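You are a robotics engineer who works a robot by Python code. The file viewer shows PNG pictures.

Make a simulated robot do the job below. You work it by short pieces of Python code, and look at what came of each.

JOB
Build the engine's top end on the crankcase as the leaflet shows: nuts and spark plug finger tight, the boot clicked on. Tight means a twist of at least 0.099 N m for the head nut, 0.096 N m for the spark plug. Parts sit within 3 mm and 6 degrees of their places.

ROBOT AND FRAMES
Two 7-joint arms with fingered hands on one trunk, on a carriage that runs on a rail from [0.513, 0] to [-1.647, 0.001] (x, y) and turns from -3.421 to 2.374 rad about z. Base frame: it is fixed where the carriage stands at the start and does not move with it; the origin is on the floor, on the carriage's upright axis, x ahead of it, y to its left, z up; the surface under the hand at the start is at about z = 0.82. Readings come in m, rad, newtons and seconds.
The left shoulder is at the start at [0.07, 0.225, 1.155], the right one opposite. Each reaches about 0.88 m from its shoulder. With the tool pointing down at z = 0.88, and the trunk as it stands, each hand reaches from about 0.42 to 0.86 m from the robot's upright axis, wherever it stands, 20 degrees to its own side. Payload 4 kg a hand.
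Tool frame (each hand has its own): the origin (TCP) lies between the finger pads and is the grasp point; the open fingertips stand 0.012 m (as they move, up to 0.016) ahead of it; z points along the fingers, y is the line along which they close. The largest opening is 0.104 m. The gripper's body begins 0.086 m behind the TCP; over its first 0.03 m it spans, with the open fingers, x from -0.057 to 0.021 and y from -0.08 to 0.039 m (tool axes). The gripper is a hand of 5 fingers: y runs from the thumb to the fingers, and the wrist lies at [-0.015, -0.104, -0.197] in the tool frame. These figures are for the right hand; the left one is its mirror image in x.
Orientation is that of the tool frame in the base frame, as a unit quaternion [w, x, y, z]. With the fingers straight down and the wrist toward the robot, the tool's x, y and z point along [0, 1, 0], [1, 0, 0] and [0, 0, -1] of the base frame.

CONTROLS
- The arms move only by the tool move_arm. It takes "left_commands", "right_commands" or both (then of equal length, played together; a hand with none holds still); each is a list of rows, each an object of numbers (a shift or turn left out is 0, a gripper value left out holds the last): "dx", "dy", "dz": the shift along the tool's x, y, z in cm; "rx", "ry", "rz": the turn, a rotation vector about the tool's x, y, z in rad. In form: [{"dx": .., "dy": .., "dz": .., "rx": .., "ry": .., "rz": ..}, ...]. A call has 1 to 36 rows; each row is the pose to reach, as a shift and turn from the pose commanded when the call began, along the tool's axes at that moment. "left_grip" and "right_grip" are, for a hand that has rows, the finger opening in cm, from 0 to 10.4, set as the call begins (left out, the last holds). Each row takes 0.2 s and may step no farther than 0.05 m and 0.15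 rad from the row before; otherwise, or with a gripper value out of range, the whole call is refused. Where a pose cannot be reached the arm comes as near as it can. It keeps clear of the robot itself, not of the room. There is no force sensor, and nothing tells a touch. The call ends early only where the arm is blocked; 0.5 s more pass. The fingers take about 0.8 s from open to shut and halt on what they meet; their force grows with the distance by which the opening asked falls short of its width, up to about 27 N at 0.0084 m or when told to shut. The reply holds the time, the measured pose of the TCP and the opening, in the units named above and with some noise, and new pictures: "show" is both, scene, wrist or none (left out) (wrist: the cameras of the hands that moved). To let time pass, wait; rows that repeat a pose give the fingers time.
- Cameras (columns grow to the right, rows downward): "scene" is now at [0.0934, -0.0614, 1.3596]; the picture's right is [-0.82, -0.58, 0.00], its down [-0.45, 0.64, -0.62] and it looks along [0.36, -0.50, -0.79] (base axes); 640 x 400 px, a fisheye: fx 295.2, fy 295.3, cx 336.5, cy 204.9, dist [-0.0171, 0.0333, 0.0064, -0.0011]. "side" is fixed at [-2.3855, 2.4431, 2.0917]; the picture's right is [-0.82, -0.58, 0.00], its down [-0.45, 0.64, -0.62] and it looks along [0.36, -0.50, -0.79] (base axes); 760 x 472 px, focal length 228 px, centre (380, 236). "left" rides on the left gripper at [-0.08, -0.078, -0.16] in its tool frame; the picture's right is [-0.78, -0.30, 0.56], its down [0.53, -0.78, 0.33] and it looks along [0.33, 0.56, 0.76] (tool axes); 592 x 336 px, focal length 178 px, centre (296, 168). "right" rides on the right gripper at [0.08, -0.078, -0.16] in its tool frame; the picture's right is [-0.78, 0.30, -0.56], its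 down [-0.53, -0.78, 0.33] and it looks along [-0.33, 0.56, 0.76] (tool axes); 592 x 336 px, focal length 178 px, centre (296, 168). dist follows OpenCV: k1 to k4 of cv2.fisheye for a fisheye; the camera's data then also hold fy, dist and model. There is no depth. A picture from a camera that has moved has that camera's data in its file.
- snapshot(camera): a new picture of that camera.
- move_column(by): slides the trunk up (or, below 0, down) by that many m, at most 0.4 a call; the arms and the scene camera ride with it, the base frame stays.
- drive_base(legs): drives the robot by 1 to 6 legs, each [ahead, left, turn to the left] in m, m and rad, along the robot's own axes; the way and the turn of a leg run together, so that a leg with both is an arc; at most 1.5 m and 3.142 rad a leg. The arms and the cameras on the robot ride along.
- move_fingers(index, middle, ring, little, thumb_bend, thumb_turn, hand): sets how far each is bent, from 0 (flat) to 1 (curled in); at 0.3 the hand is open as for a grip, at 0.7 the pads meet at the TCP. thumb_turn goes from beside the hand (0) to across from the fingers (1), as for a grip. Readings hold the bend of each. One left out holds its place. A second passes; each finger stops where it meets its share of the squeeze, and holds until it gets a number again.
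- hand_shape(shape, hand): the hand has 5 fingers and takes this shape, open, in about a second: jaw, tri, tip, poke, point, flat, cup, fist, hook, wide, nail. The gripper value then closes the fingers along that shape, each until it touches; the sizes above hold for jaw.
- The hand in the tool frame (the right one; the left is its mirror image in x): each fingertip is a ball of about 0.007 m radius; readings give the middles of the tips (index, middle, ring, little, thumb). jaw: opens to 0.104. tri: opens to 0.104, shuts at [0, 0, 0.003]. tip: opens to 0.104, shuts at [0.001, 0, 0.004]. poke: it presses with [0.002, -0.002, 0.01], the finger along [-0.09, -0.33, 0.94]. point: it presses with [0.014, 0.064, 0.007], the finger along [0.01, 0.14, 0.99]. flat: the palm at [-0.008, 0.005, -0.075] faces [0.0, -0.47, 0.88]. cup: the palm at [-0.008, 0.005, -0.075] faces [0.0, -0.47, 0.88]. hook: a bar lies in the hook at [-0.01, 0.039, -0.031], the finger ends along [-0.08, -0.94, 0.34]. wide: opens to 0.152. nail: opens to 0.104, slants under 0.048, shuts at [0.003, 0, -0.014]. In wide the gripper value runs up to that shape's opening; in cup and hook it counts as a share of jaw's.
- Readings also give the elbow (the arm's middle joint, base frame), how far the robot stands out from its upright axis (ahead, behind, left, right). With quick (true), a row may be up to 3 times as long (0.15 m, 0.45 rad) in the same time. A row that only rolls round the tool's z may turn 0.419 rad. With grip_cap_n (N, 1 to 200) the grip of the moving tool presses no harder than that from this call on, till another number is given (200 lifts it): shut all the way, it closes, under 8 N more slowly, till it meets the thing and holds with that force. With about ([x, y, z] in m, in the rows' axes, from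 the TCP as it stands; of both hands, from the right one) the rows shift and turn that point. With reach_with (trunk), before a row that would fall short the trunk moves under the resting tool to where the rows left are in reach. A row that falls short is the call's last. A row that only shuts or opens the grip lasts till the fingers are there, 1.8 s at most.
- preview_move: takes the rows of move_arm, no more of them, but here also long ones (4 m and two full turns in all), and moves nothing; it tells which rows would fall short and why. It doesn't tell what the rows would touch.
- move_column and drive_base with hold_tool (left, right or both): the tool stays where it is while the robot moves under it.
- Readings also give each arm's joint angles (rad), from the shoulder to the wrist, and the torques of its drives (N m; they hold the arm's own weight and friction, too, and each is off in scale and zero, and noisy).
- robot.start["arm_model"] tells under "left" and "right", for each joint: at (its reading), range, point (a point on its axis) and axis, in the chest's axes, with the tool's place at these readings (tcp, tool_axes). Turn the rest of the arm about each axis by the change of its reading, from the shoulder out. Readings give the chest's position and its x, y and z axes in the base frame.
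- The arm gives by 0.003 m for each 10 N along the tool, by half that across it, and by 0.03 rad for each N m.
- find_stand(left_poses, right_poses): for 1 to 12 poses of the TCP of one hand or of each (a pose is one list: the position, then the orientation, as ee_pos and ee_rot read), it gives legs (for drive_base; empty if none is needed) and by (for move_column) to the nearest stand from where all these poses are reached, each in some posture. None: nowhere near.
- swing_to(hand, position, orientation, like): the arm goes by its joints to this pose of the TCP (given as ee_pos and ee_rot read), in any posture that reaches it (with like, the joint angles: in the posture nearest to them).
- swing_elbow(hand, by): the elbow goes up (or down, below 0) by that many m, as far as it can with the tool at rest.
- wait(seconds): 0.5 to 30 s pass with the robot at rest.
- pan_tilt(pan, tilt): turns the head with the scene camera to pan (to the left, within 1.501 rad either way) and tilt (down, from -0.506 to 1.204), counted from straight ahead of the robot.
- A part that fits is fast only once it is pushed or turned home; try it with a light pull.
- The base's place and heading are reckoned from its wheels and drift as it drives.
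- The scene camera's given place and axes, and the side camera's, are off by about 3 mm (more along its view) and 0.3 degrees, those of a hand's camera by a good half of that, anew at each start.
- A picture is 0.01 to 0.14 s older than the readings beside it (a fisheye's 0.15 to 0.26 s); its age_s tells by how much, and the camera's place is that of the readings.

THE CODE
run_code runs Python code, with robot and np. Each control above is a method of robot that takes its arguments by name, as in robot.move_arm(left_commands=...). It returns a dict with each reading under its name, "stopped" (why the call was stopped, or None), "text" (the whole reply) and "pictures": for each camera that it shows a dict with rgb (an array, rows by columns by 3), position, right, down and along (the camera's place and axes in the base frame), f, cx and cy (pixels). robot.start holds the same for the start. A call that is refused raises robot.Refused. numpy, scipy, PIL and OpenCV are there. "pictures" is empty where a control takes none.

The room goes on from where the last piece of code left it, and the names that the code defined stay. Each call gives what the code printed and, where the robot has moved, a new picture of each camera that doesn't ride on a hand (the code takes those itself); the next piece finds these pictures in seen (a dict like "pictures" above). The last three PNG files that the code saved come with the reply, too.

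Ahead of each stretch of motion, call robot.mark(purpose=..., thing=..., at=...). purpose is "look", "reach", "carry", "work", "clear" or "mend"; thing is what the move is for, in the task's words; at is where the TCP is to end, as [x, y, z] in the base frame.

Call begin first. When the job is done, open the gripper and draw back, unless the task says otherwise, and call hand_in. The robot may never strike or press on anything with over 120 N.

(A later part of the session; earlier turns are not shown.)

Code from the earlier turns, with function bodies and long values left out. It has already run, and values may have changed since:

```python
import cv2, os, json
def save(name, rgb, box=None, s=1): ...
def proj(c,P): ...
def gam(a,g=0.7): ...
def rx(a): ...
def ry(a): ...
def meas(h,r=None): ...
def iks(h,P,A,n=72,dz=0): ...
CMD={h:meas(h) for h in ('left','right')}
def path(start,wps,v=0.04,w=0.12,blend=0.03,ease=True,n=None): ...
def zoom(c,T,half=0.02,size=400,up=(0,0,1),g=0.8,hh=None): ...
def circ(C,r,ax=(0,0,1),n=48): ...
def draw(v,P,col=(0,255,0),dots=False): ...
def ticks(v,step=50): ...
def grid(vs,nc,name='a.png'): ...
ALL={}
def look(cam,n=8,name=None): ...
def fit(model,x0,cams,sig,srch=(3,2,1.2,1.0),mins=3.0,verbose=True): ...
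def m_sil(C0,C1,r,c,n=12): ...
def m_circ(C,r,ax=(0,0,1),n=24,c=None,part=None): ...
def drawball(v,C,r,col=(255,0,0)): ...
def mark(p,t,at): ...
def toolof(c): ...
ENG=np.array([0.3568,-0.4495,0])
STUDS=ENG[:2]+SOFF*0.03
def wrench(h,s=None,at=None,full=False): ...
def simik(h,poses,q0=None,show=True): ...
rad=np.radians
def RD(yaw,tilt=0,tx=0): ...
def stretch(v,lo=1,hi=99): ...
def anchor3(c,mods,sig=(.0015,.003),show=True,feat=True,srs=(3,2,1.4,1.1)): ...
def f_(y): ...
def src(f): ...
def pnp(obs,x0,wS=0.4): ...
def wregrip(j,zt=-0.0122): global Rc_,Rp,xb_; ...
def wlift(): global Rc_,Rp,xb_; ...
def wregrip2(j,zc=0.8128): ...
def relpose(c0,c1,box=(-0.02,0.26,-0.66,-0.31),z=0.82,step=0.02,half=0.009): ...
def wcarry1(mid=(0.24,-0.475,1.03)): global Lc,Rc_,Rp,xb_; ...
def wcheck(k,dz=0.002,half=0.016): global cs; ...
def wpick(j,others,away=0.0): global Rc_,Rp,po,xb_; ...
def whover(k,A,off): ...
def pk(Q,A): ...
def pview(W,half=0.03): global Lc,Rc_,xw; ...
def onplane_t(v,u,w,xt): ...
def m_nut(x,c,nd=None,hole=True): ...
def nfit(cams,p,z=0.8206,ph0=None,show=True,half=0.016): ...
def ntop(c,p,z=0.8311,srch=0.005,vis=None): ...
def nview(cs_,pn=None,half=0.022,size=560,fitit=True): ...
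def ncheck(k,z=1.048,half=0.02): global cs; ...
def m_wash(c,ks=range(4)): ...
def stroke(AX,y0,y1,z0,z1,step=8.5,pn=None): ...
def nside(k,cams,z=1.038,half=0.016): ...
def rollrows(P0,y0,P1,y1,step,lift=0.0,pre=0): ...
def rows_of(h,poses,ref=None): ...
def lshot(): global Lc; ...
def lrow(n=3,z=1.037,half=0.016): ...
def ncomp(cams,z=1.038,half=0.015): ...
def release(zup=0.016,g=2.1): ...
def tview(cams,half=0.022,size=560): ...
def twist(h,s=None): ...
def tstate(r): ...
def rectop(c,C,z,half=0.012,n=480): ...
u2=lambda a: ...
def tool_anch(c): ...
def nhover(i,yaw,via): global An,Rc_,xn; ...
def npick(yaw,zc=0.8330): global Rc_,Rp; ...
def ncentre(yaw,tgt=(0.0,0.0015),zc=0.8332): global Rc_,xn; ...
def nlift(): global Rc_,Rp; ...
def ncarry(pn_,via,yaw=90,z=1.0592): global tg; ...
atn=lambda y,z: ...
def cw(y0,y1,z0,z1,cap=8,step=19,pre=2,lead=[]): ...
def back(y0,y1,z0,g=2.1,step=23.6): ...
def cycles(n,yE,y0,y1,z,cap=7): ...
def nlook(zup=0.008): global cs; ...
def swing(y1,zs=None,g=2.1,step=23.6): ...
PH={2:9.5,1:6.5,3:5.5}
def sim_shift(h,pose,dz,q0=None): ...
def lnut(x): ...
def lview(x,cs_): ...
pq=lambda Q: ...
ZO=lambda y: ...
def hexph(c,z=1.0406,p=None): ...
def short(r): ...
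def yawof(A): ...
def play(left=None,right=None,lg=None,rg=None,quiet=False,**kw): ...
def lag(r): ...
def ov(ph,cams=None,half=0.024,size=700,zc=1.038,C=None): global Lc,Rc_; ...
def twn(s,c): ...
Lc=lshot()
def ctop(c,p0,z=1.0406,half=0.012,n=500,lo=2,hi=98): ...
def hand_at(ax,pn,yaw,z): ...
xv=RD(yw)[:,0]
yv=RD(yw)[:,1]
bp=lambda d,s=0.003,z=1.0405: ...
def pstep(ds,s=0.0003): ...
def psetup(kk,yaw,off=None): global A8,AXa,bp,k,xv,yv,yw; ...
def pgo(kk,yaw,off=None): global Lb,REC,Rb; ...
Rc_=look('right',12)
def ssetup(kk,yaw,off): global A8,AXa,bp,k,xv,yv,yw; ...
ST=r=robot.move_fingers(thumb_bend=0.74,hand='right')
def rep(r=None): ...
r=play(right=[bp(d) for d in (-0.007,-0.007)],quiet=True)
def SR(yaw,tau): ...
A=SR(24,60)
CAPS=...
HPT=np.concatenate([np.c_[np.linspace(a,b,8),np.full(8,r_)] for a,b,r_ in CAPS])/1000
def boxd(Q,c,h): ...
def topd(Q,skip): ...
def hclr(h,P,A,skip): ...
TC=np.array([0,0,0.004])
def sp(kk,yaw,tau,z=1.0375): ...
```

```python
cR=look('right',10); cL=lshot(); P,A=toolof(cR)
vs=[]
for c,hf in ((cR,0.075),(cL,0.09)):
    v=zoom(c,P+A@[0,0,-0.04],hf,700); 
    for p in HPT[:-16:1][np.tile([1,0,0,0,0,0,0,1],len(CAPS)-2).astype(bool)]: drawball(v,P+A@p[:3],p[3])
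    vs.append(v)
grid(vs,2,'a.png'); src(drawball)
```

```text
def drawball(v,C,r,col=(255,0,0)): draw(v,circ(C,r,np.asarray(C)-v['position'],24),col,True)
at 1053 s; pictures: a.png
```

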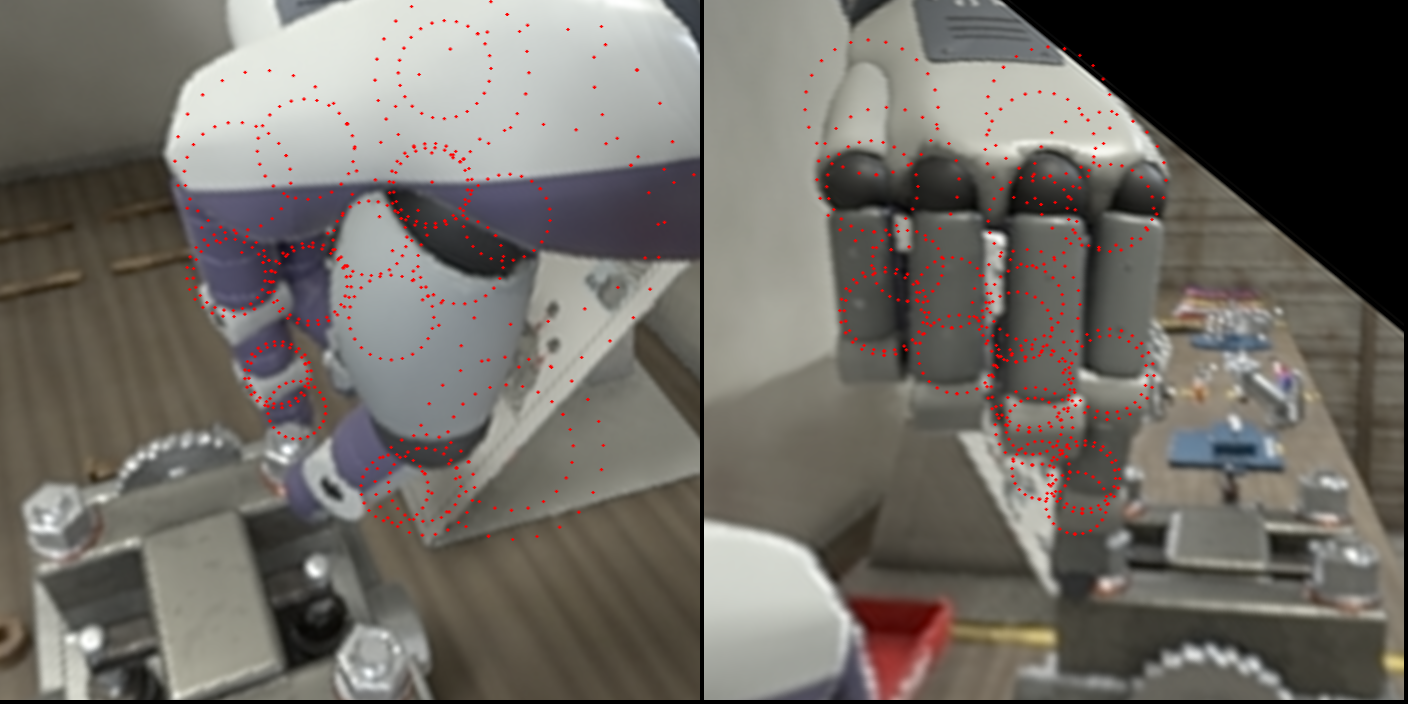

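```python
TAU=-56
for kk,ys in ((1,(64,50,35,20)),(0,(34.5,15,-5,-15)),(0,(94,75,55,45)),(2,(94,70,45,35)),(2,(34,10,-20)),(3,(90,65,40,30)),(3,(30,5,-25))):
    print(kk,[(y,)+tuple(np.round([hclr('right',*sp(kk,y,TAU),kk)[0]*1000,hclr('right',*sp(kk,y,TAU),kk)[1]],1).tolist()) for y in ys])
up=lambda p,dz:(p[0]+[0,0,dz],p[1])
pB=[bp(-0.002),bp(0.003),up(bp(0.004),0.008),up(bp(0.004),0.022)]
pB+=path(pB[-1],[up(sp(1,64,TAU),0.025)],0.04,0.13)
np.set_printoptions(precision=3,suppress=True,linewidth=170)
o=simik('right',pB+[sp(1,y,TAU) for y in np.linspace(64,25,8)])
print(min(hclr('right',*p,9)[0] for p in pB[3:]))
```

```text
1 [(64, 5.7, 1.0), (50, 4.1, 2.0), (35, 6.2, 4.0), (20, 6.7, 4.0)]
0 [(34.5, 6.3, 4.0), (15, 9.1, 4.0), (-5, 10.0, 3.0), (-15, 11.1, 3.0)]
0 [(94, 3.7, 4.0), (75, 3.7, 4.0), (55, 4.9, 4.0), (45, 4.7, 4.0)]
2 [(94, 9.5, 3.0), (70, 11.8, 3.0), (45, 12.2, 0.0), (35, 11.2, 0.0)]
2 [(34, 11.1, 0.0), (10, 8.2, 0.0), (-20, 7.6, 0.0)]
3 [(90, 7.6, 0.0), (65, 7.2, 0.0), (40, 2.2, 0.0), (30, 2.2, 0.0)]
3 [(30, 2.2, 0.0), (5, 3.1, 0.0), (-25, 7.6, 0.0)]
[[ 1.224  0.242 -1.48   1.324 -1.305  1.08   2.094 -0.    -0.395  1.267]
 [ 1.236  0.235 -1.478  1.334 -1.306  1.082  2.117  0.002 -0.397  1.271]
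 [ 1.246  0.257 -1.462  1.381 -1.309  1.073  2.094 -0.005 -0.397  1.275]
 [ 1.194  0.322 -1.429  1.481 -1.342  0.994  1.9   -0.027 -0.388  1.261]
 [ 1.129  0.377 -1.387  1.553 -1.349  0.931  1.666 -0.046 -0.375  1.244]
 [ 1.051  0.42  -1.334  1.595 -1.325  0.893  1.39  -0.06  -0.361  1.225]
 [ 0.965  0.447 -1.269  1.606 -1.272  0.888  1.077 -0.07  -0.345  1.204]
 [ 0.9    0.453 -1.215  1.594 -1.221  0.911  0.829 -0.073 -0.333  1.189]
 [ 0.851  0.469 -1.242  1.619 -1.294  0.789  0.882 -0.078 -0.321  1.178]
 [ 0.856  0.516 -1.321  1.747 -1.548  0.56   1.219 -0.092 -0.317  1.182]
 [ 0.792  0.516 -1.31   1.85  -2.069  0.493  1.753 -0.093 -0.304  1.168]
 [ 0.594  0.441 -1.146  1.923 -2.52   0.639  2.074 -0.072 -0.266  1.122]] [ 0.594  0.441 -1.146  1.923 -2.52   0.639  2.074 -0.072 -0.266  1.122]
0.023317789337651187
at 1053 s; pictures: none, as the robot has not moved
```

```python
pB=[bp(-0.002),bp(0.003),up(bp(0.004),0.008),up(bp(0.004),0.022)]
pB+=path(pB[-1],[up(sp(1,64,TAU),0.02)],0.04,0.13)
mark('reach','head nut B',pB[-1][0])
r=play(right=pB,rg=2.4,grip_cap_n=14)
print(r['right_joint angles'],r['right_shape'],r['right_fingertips'])
k=1; ov(39,half=0.035)
```

```text
t 1056.5 stopped: None
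  right [ 0.385 -0.478  1.059] err [ 1.5  0.2 -0.8] [-0.2  0.5  0.2] gap 0.0242 F [ 0.  -0.3 -0.1] q [0.9, 0.44, -1.23, 1.58, -1.23, 0.9, 0.83]
[0.901, 0.442, -1.23, 1.585, -1.234, 0.901, 0.833] tip [[0.0003, 0.0186, 0.0048], [-0.0094, -0.0027, -0.0463], [-0.0249, -0.0068, -0.055], [-0.0359, -0.0087, -0.0615], [0.0007, -0.0181, 0.0037]]
right right [-0.06 -1.    0.  ] px/mm 10.0
left right [-0.13  0.99  0.  ] px/mm 10.0
stud in tool [17.9 -1.8 14.1] [[0.3, 18.6, 4.8], [0.7, -18.1, 3.7]]
at 1057 s; pictures: scene, side, a.png
```

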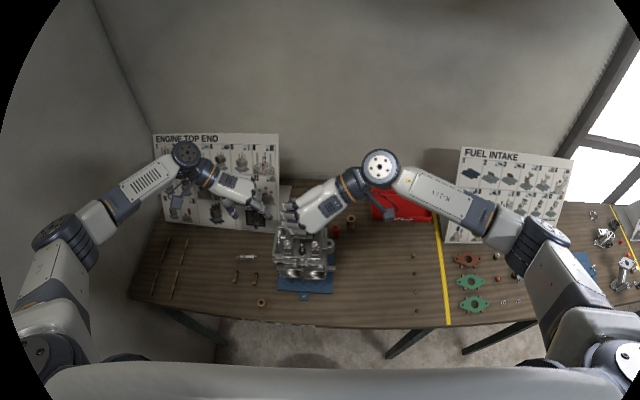

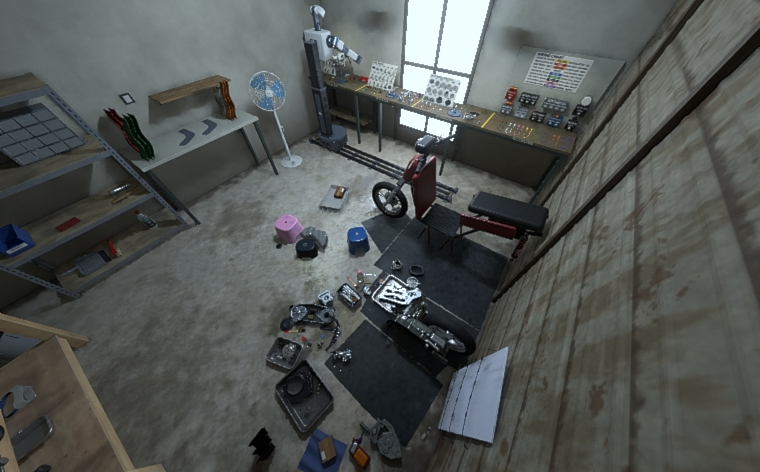

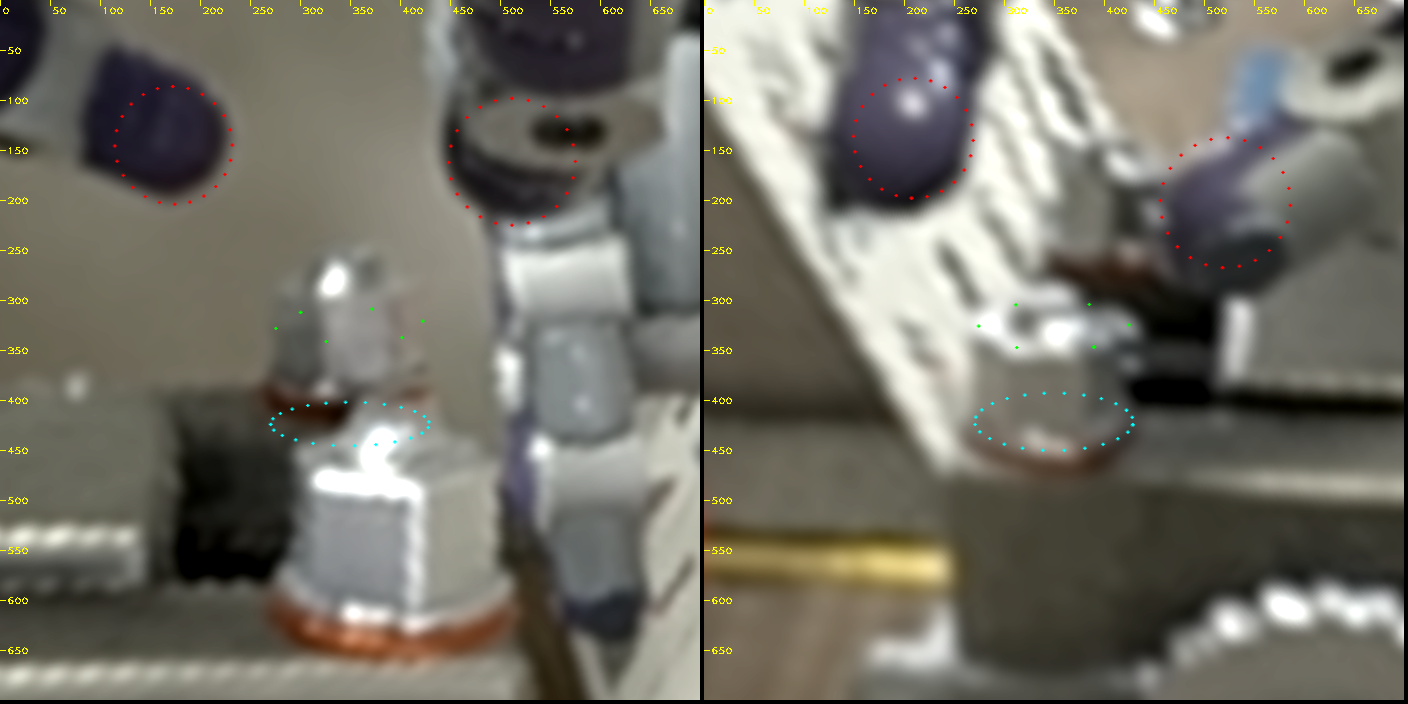

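```python
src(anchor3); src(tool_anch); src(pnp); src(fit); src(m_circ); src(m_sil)
def engov(c,half=0.06,size=1400,hh=0.03,name='a.png',ph=None):
    ph=ph or PH
    v=stretch(zoom(c,ENG+[0,0,1.035],half,size,hh=hh),0.5,99.5); ticks(v,50)
    for j in range(4):
        t_=np.radians(ph[j]+60*np.arange(6)); C=STUDS[j]
        for z in (1.0406,1.034): draw(v,np.c_[C[0]+0.0075*np.cos(t_),C[1]+0.0075*np.sin(t_),np.full(6,z)],dots=True)
        draw(v,circ(np.r_[C[:2],1.0286],0.0085,np.array([0,0,1.]),24),(0,255,255),True)
    if name: save(name,v['rgb'])
    return v
vE=engov(Rc_)
```

```text
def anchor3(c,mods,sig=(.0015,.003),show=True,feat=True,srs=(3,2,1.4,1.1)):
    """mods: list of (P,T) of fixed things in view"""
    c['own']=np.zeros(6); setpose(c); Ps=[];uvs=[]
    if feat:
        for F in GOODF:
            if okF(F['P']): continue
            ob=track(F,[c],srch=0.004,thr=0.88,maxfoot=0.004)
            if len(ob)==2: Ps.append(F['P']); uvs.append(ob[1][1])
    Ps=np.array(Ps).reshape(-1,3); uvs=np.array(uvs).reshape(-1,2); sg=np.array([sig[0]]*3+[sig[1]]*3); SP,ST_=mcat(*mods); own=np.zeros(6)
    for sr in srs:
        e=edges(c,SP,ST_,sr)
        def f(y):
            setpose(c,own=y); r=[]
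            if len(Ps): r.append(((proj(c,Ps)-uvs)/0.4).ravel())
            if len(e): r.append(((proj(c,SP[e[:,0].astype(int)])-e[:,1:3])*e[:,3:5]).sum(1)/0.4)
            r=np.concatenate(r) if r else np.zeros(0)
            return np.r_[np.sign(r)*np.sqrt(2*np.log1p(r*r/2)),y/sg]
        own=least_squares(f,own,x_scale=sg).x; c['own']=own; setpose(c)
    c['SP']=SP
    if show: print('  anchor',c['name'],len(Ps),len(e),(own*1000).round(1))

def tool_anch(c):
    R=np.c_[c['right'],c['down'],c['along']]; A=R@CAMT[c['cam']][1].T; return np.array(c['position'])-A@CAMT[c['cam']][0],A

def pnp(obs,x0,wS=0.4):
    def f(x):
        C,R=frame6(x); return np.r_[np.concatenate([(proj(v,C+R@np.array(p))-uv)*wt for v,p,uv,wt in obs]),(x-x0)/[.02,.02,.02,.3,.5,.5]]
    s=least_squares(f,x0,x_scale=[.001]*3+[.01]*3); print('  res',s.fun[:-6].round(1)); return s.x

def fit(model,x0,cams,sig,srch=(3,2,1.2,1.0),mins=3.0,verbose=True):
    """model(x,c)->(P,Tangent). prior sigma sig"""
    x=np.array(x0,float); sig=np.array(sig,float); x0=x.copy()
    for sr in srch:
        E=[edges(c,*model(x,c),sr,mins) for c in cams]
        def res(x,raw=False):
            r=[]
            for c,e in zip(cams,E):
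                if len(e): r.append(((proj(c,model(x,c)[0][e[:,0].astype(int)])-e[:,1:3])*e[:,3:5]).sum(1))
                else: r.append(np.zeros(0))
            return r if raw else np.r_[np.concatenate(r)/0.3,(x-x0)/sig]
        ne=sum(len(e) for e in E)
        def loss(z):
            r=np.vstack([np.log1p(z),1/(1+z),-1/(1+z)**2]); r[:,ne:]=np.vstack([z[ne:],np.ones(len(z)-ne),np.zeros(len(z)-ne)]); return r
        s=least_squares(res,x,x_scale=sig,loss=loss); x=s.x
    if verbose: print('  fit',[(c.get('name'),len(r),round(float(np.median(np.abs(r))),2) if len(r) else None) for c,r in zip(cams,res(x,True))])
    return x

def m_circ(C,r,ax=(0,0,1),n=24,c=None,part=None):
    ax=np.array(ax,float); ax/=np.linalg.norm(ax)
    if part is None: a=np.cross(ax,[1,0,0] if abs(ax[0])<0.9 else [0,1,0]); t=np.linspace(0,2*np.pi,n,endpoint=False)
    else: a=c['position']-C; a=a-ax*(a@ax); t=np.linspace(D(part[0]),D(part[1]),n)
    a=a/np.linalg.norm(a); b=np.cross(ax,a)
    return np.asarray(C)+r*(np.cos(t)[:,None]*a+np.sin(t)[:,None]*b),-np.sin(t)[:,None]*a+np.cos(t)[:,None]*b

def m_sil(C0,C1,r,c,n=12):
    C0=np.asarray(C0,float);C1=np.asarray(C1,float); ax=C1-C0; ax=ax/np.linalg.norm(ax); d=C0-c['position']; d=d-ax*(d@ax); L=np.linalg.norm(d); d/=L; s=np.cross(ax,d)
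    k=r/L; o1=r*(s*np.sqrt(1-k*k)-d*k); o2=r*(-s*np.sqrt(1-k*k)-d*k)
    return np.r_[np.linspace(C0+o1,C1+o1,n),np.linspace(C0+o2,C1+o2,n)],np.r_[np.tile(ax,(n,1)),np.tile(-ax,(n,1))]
at 1057 s; pictures: a.png
```

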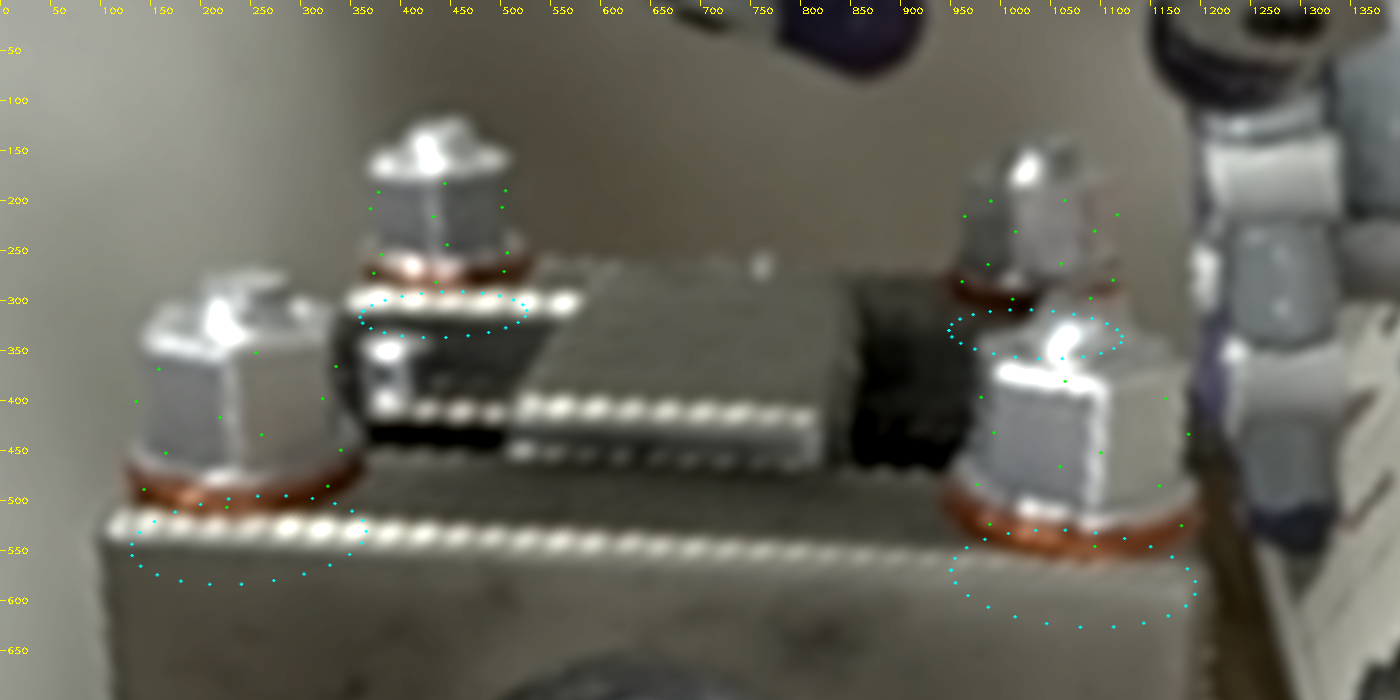

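```python
PH.update({0:9.0,1:35.0,2:17.0,3:5.5})
SO=np.array([-0.002,-0.0003,0.0035])
def spo(kk,yaw,dz=0,tau=None):
    P,A=sp(kk,yaw,TAU if tau is None else tau,1.0372+dz); return P+SO,A
mark('reach','head nut B',spo(1,62)[0])
r=play(right=[spo(1,63,0.009),spo(1,62,0.003),spo(1,62),spo(1,62)])
def sov(half=0.03,size=700,name='a.png',left=True):
    global Rc_,Lc
    Rc_=look('right',12); P,A=toolof(Rc_); vs=[]; C=STUDS[k]; cs=[(Rc_,0.005)]
    if left: Lc=lshot(); cs.append((Lc,0))
    for c,dz in cs:
        v=stretch(zoom(c,np.r_[C[:2],1.036+dz],half,size,hh=half*0.6),0.5,99.5); ticks(v,50); vs.append(v)
        for t in np.array(ST['right_fingertips'])[[0,4]]: drawball(v,P+A@t+[0,0,dz-0.004],0.0065)
        t_=np.radians(PH[k]+60*np.arange(6))
        for z in (1.0406,1.034): draw(v,np.c_[C[0]+0.0075*np.cos(t_),C[1]+0.0075*np.sin(t_),np.full(6,z+dz)],dots=True)
        draw(v,circ(np.r_[C[:2],1.0286+dz],0.0085,np.array([0,0,1.]),24),(0,255,255),True)
    B=P+np.array(ST['right_fingertips'])[[0,4]]@A.T-[0,0,0.004]-np.r_[C,0]; yh=A[:,1]; fh=np.array([yh[1],-yh[0],0])
    print('yaw',round(np.degrees(np.arctan2(yh[1],yh[0])),1),'balls (fwd,y,z)',(np.c_[B@fh,B@yh,B[:,2]]*1000).round(1).tolist(),'tips',(np.array(ST['right_fingertips'])[[0,4]]*1000).round(1).tolist(),'F',(lambda F:np.round([F@fh,F@yh,F[2]],1))(wrench('right')))
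    if name: grid(vs,2,name)
    return vs
sov();
```

```text
t 1057.5 stopped: None
  right [ 0.384 -0.477  1.042] err [ 2.5  1.2 -1. ] [-0.1  0.4  0.3] gap 0.0242 F [-0.6 -0.4 -0. ] q [0.87, 0.45, -1.24, 1.58, -1.25, 0.86, 0.83]
yaw 62.3 balls (fwd,y,z) [[1.0, 11.8, 1036.7], [-0.1, -24.9, 1037.3]] tips [[0.3, 18.6, 4.8], [0.7, -18.1, 3.7]] F [-0.3 -0.7 -0. ]
at 1057 s; pictures: scene, side, a.png
```

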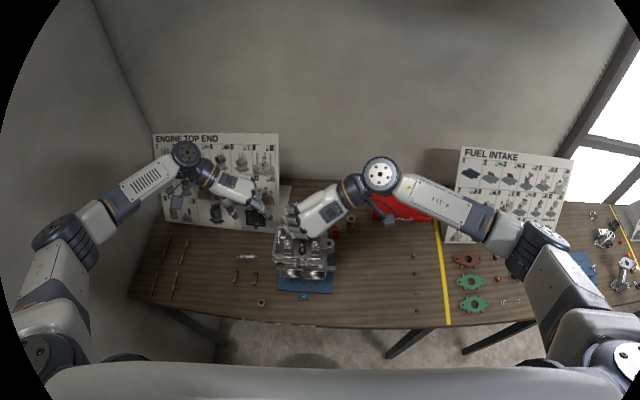

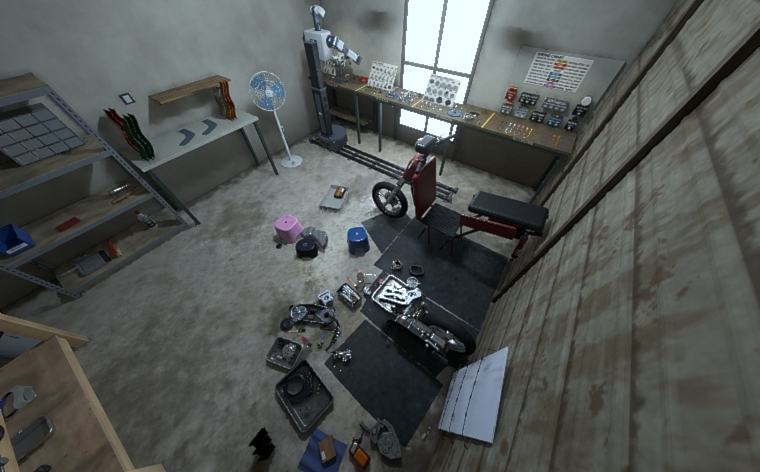

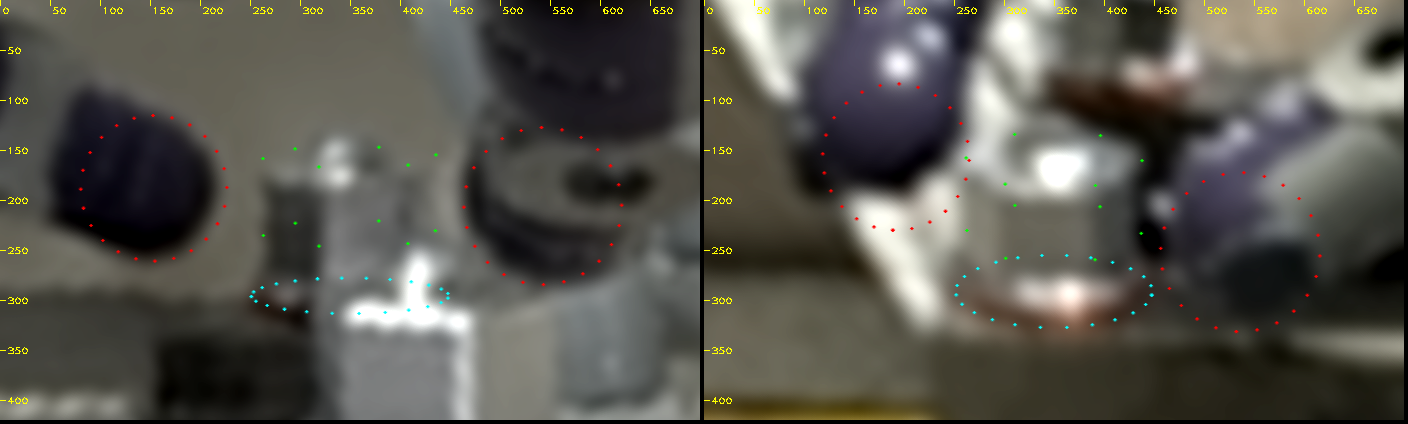

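```python
SO=np.array([-0.0025,-0.0007,0.0018])
def sov(half=0.03,size=700,name='a.png',left=True,DZ=0.003):
    global Rc_,Lc
    Rc_=look('right',12); P,A=toolof(Rc_); vs=[]; C=STUDS[k]; cs=[(Rc_,DZ+0.0008)]
    if left: Lc=lshot(); cs.append((Lc,0))
    for c,dz in cs:
        v=stretch(zoom(c,np.r_[C[:2],1.036+dz],half,size,hh=half*0.6),0.5,99.5); ticks(v,50); vs.append(v)
        for t in np.array(ST['right_fingertips'])[[0,4]]: drawball(v,P+A@t+[0,0,dz-DZ],0.0065)
        t_=np.radians(PH[k]+60*np.arange(6))
        for z in (1.0406,1.034): draw(v,np.c_[C[0]+0.0075*np.cos(t_),C[1]+0.0075*np.sin(t_),np.full(6,z+dz)],dots=True)
        draw(v,circ(np.r_[C[:2],1.0286+dz],0.0085,np.array([0,0,1.]),24),(0,255,255),True)
    srep(P,A,DZ)
    if name: grid(vs,2,name)
    return vs
def srep(P=None,A=None,DZ=0.003):
    if P is None: P,A=meas('right')
    B=P+np.array(ST['right_fingertips'])[[0,4]]@A.T-[0,0,DZ]-np.r_[STUDS[k],0]; yh=A[:,1]*[1,1,0]; fh=np.array([yh[1],-yh[0],0])
    print(ST['t'],ST['stopped'],'yaw',round(np.degrees(np.arctan2(yh[1],yh[0])),1),'balls (fwd,y,z)',(np.c_[B@fh,B@yh,B[:,2]]*1000).round(1).tolist(),'tips',(np.array(ST['right_fingertips'])[[0,4]]*1000).round(1).tolist(),'F',(lambda F:np.round([F@fh,F@yh,F[2]],1))(wrench('right')))
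r=play(right=[spo(1,62)]*2,quiet=True)
mark('work','head nut B',spo(1,30)[0])
r=play(right=[spo(1,62)],rg=0,grip_cap_n=14,quiet=True)
sov();
```

```text
1059.7 None yaw 62.3 balls (fwd,y,z) [[-0.8, 9.6, 1037.3], [-2.0, -11.6, 1039.2]] tips [[0.9, 9.4, 4.1], [0.2, -11.8, 2.1]] F [ 0.1 -3.2 -0.2]
at 1060 s; pictures: scene, side, a.png
```

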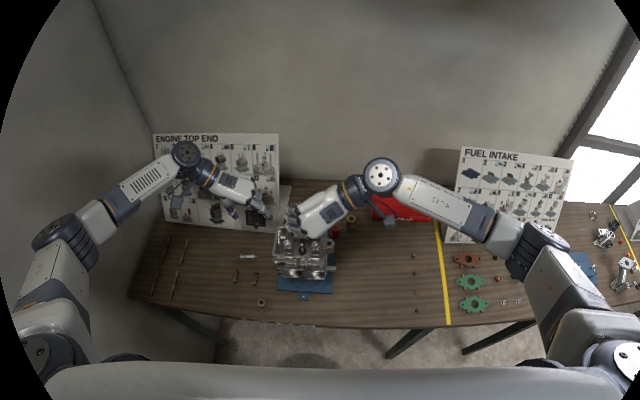

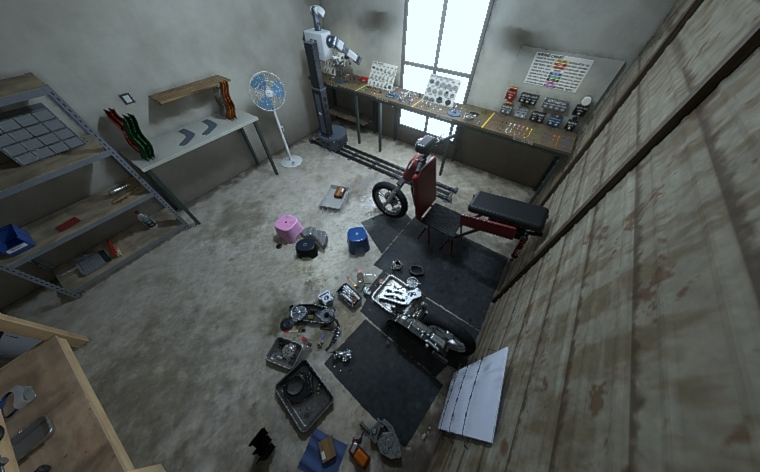

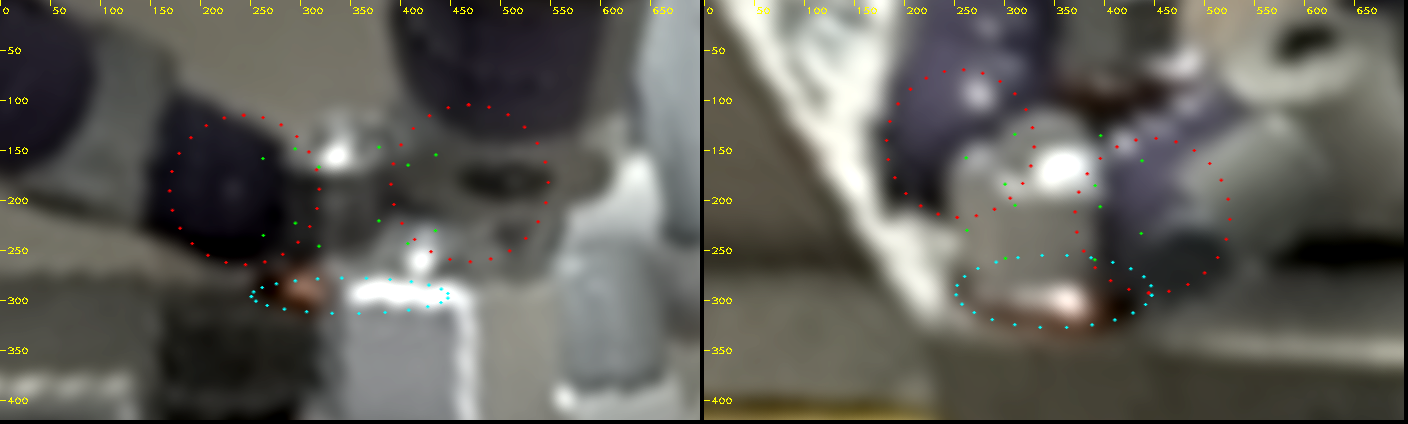

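```python
r=play(right=[spo(1,y,dz) for y,dz in ((59,-0.001),(54,-0.002),(48,-0.002),(43,-0.002),(42,-0.002))],quiet=True)
sov(); print(r['right_joint angles'])
```

```text
1061.2 None yaw 42.0 balls (fwd,y,z) [[-16.3, -16.7, 1034.3], [-11.8, -4.4, 1042.2]] tips [[4.9, -9.2, -2.5], [-4.2, 3.1, -3.2]] F [17.7  6.4  0. ]
[0.86, 0.538, -1.36, 1.812, -1.775, 0.492, 1.485]
at 1061 s; pictures: scene, side, a.png
```

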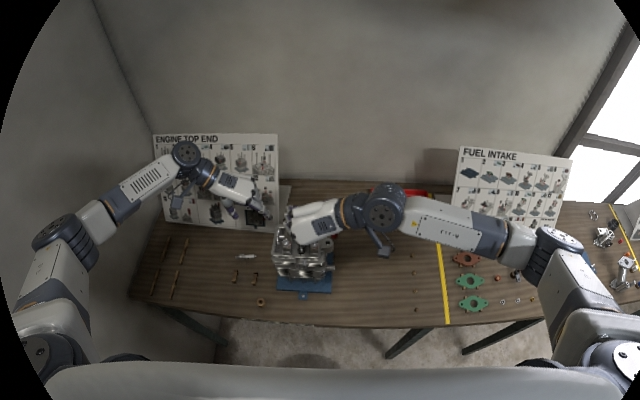

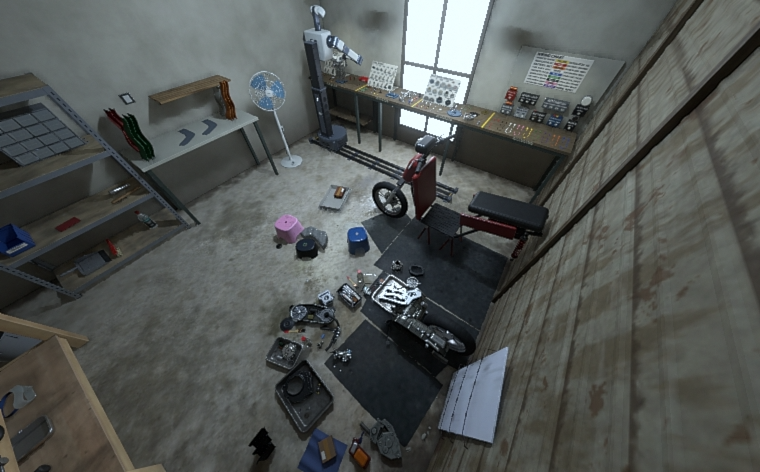

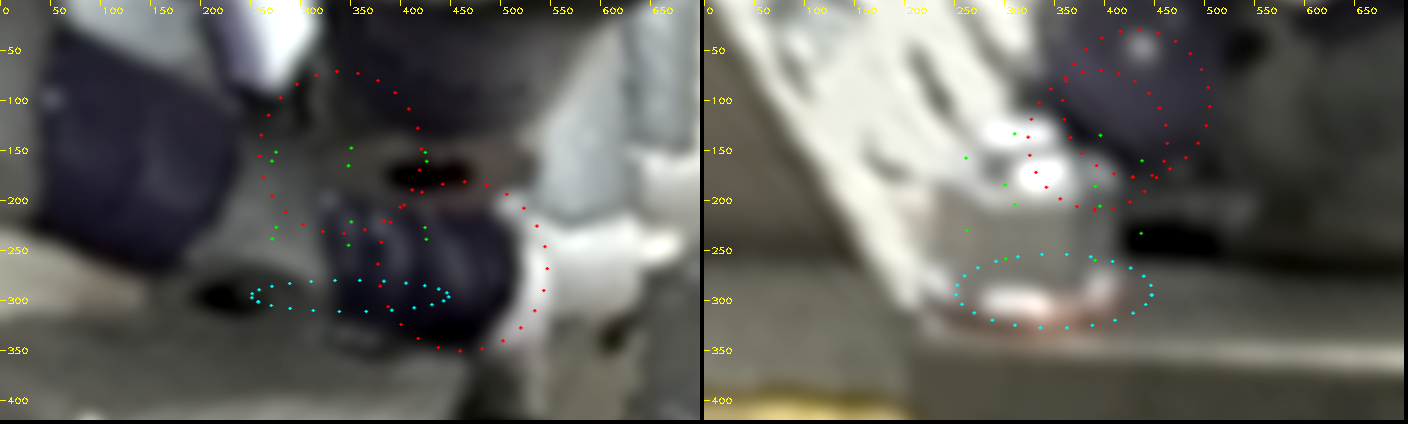

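```python
def fwd(yaw): return np.array([np.sin(rad(yaw)),-np.cos(rad(yaw)),0])
def spf(kk,yaw,f=0,dz=0,y=0,tau=None):
    P,A=spo(kk,yaw,dz,tau); return P+fwd(yaw)*f+A[:,1]*y,A
mark('mend','head nut B',spf(1,42,-0.014,0.004)[0])
r=play(right=[spf(1,42,-0.007,0.0),spf(1,42,-0.013,0.002)],quiet=True); srep()
r=play(right=[spf(1,42,-0.014,0.004)]*2,rg=2.4,quiet=True)
sov(); vE=engov(Rc_,name='b.png')
```

```text
1062.2 None yaw 42.1 balls (fwd,y,z) [[-18.4, -7.7, 1035.1], [-13.2, -1.1, 1044.0]] tips [[4.9, -6.4, 1.2], [-5.4, 0.2, 0.5]] F [-0.5  2.2 -2.1]
1063.2 None yaw 42.3 balls (fwd,y,z) [[-14.8, 17.9, 1042.1], [-14.3, -21.3, 1041.9]] tips [[-0.1, 19.0, 2.7], [-0.1, -20.2, 3.3]] F [-0.4 -0.8  0.5]
at 1063 s; pictures: scene, side, a.png, b.png
```

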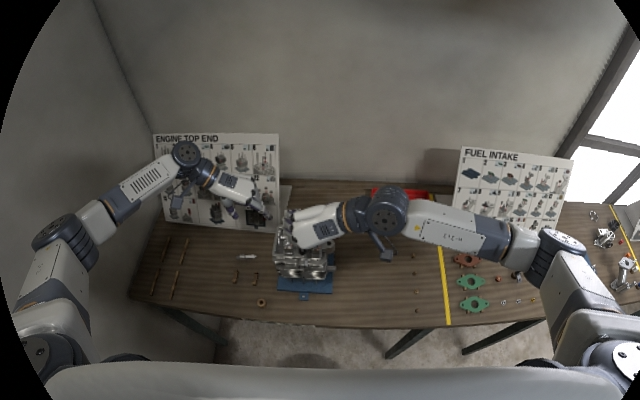

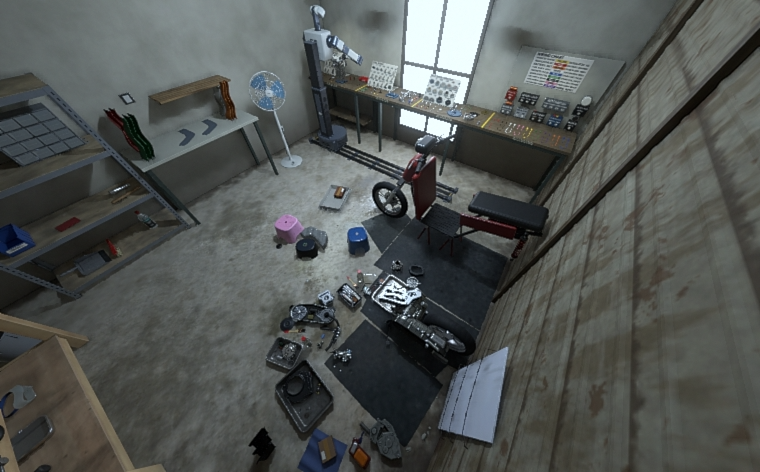

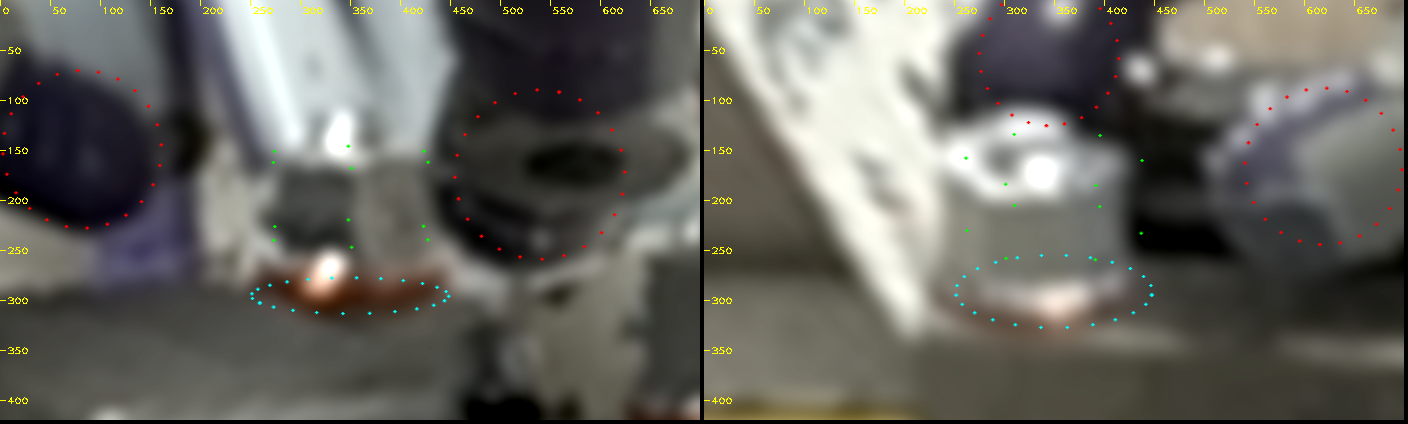

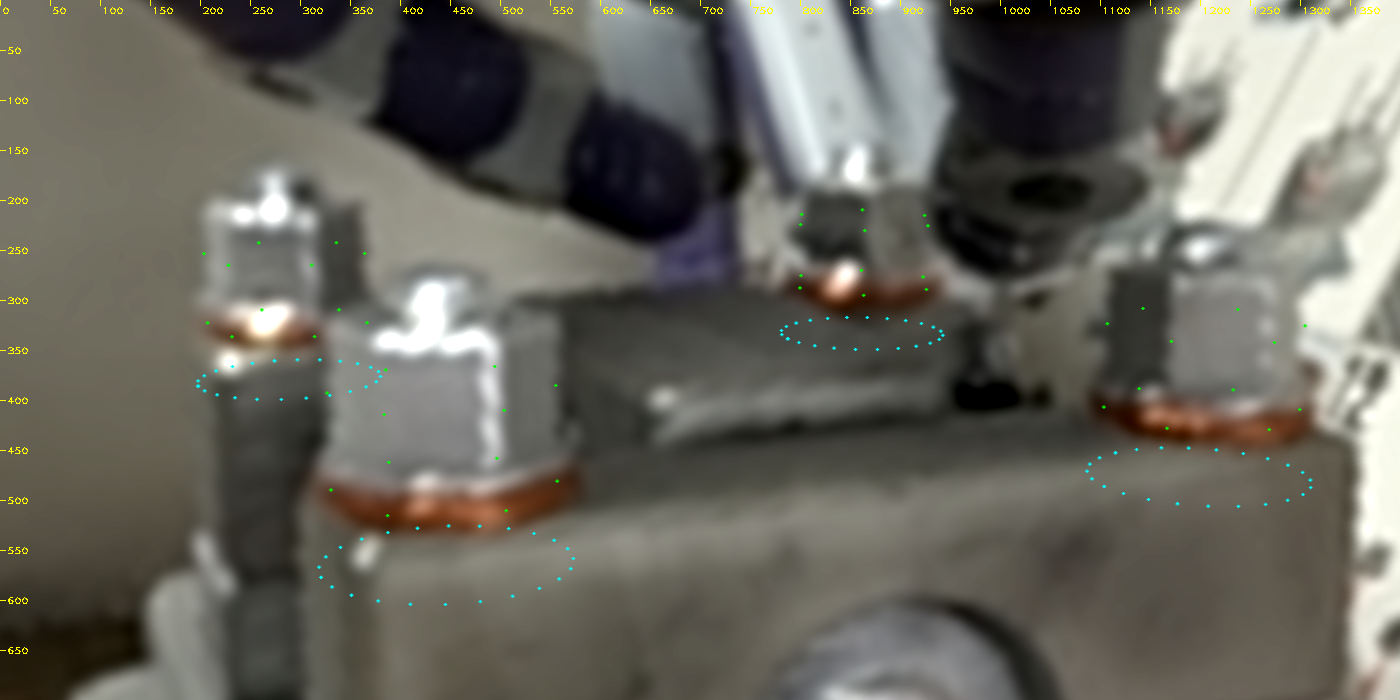

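```python
def plane_view(c,P,A,x=0.0,yr=(-0.06,0.06),zr=(-0.08,0.03),s=6000):
    ys=np.arange(yr[0],yr[1],1/s); zs=np.arange(zr[1],zr[0],-1/s); Y,Z=np.meshgrid(ys,zs)
    Q=P+np.stack([np.full_like(Y,x),Y,Z],-1)@A.T; uv=proj(c,Q).astype(np.float32)
    im=gam(np.clip(cv2.remap(np.asarray(c['rgb'],np.float32),uv[...,0],uv[...,1],cv2.INTER_CUBIC),0,255),0.55).astype(np.uint8).copy()
    for y in np.arange(-0.05,0.051,0.01):
        for z in np.arange(-0.07,0.021,0.01): cv2.circle(im,(int((y-yr[0])*s),int((zr[1]-z)*s)),2,(255,255,0) if (abs(y)<1e-6 or abs(z)<1e-6) else (0,255,0),-1)
    return im
cl=[c for c in ALL.values() if c.get('cam')=='right' and 'st' in c and 1059<c['st']['t']<1060]
P,A=toolof(Rc_); im1=plane_view(Rc_,P,A); c=cl[-1]; im2=plane_view(c,*toolof(c))
save('a.png',np.concatenate([im1,im2],1))
Lc=lshot(); v=zoom(Lc,P+A@[0,0,-0.02],0.06,700); S=look('scene',8); v2=zoom(S,P+A@[0,0,-0.02],0.09,700); grid([v,v2],2,'b.png')
```

```text
at 1063 s; pictures: a.png, b.png
```

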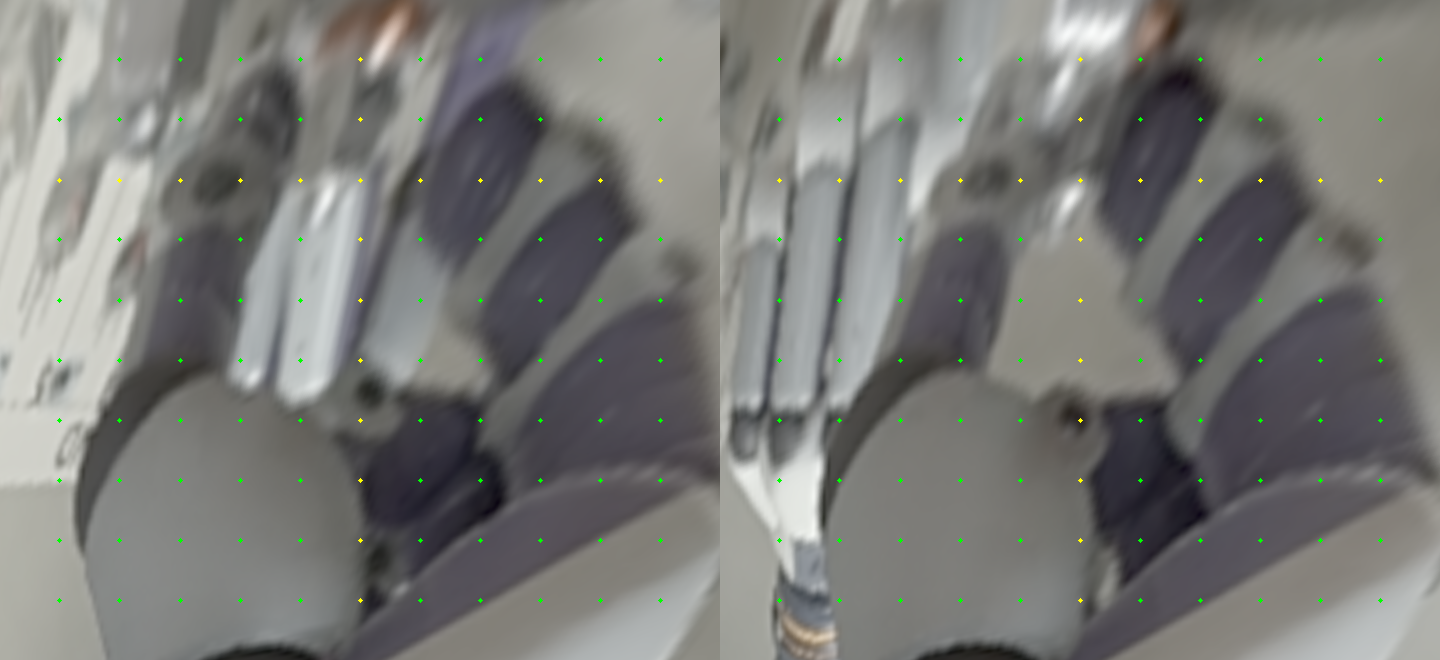

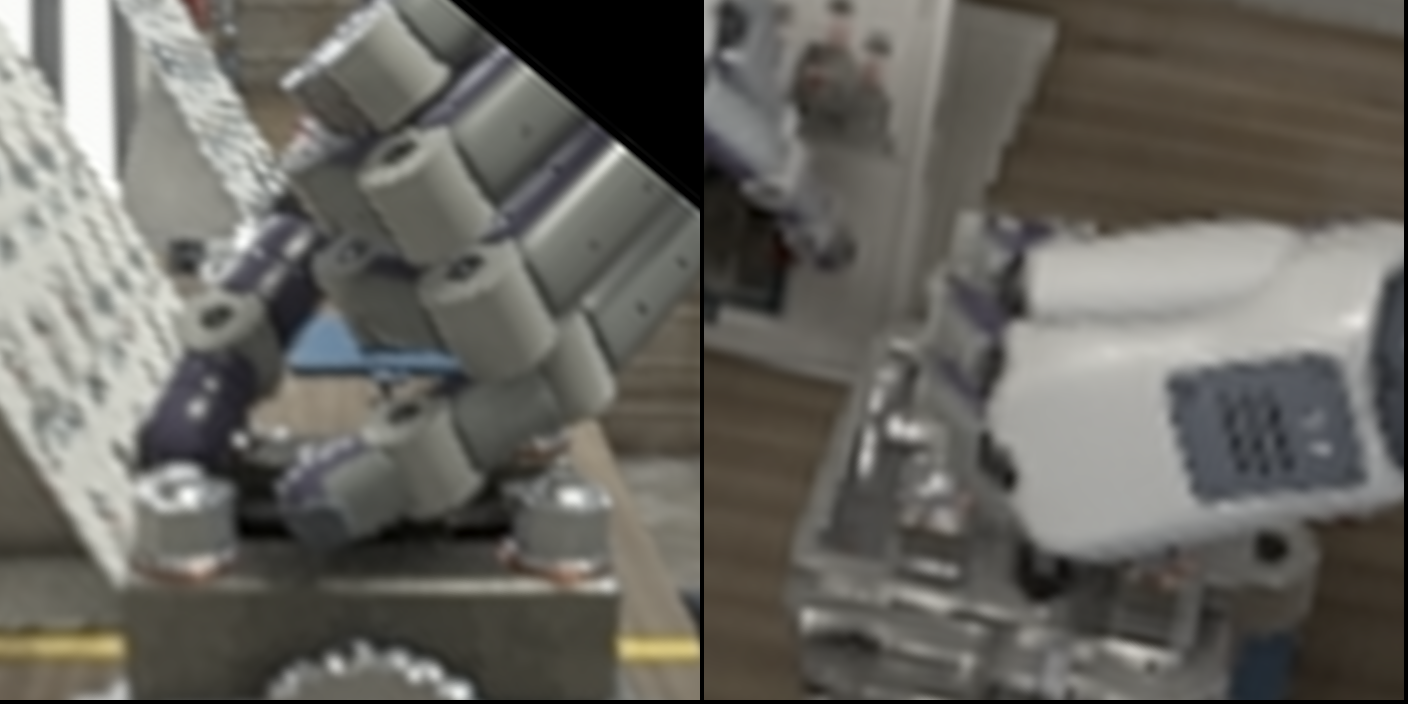

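```python
PSI=42; TR=np.array([0.0003,0.0116,0.0042]); RO=np.array([-0.0018,-0.0008,0.003])
def rk(kk,yaw,dn,dd,z=1.0372,psi=None):
    A=RD(yaw)@rx(rad(PSI if psi is None else psi)); n_=fwd(yaw); d_=-RD(yaw)[:,1]
    return np.r_[STUDS[kk],z]+n_*dn+d_*dd-A@TR+RO,A
CAPS[0]=((0,13,2),(1,21,-6),7); CAPS[1]=((1,21,-6),(3,37,-24),8.5); CAPS[2]=((3,37,-24),(8,28,-72),10); CAPS[3]=((0,-12,2),(0,-18,-16),8); CAPS[4]=((0,-18,-16),(2,-30,-45),11)
HPT=np.concatenate([np.c_[np.linspace(a,b,8),np.full(8,r_)] for a,b,r_ in CAPS])/1000
p0=up(CMD['right'],0.022)
pR=[up(CMD['right'],0.010),p0]+path(p0,[rk(1,16,0.018,0.006,1.055)],0.04,0.13)
print(len(pR),[round(hclr('right',*p,9)[0]*1000,1) for p in pR])
o=simik('right',pR+[rk(1,y,0.018,0.006) for y in (16,8,0)])
for kk in range(4):
    print(kk,[(round(y),round(hclr('right',*up(rk(kk,y,0.013,0.006),-0.003),kk)[0]*1000,1)) for y in (PH[kk]+100+60*np.arange(-3,3))])
```

```text
14 [np.float64(11.4), np.float64(23.3), np.float64(23.4), np.float64(20.6), np.float64(18.0), np.float64(15.7), np.float64(13.9), np.float64(12.6), np.float64(11.6), np.float64(10.8), np.float64(10.5), np.float64(10.5), np.float64(11.3), np.float64(11.9)]
[[ 0.863  0.565 -1.342  1.873 -1.813  0.504  1.541 -0.11  -0.313  1.188]
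 [ 0.891  0.55  -1.325  1.906 -1.93   0.584  1.72  -0.105 -0.32   1.193]
 [ 0.951  0.446 -1.308  1.905 -2.142  0.864  2.09  -0.072 -0.342  1.199]
 [ 1.037  0.319 -1.323  1.83  -2.178  1.122  2.309 -0.031 -0.367  1.215]
 [ 1.12   0.181 -1.346  1.685 -2.14   1.339  2.449  0.017 -0.385  1.235]
 [ 1.186  0.035 -1.368  1.476 -2.077  1.518  2.534  0.067 -0.394  1.254]
 [ 1.236 -0.122 -1.391  1.197 -2.018  1.666  2.566  0.12  -0.393  1.271]
 [ 1.222 -0.168 -1.416  1.094 -2.022  1.668  2.557  0.135 -0.388  1.268]
 [ 1.21  -0.163 -1.379  1.064 -2.033  1.689  2.79   0.133 -0.387  1.264]] [ 1.21  -0.163 -1.379  1.064 -2.033  1.689  2.79   0.133 -0.387  1.264]
0 [(-71, np.float64(-3.3)), (-11, np.float64(1.4)), (49, np.float64(1.7)), (109, np.float64(1.4)), (169, np.float64(1.8)), (229, np.float64(-2.8))]
1 [(-45, np.float64(2.6)), (15, np.float64(1.4)), (75, np.float64(1.6)), (135, np.float64(-2.8)), (195, np.float64(0.6)), (255, np.float64(1.4))]
2 [(-63, np.float64(-0.3)), (-3, np.float64(-2.3)), (57, np.float64(1.4)), (117, np.float64(1.5)), (177, np.float64(1.6)), (237, np.float64(3.3))]
3 [(-74, np.float64(1.6)), (-14, np.float64(2.4)), (46, np.float64(-2.5)), (106, np.float64(-1.6)), (166, np.float64(1.4)), (226, np.float64(3.1))]
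at 1063 s; pictures: none, as the robot has not moved
```

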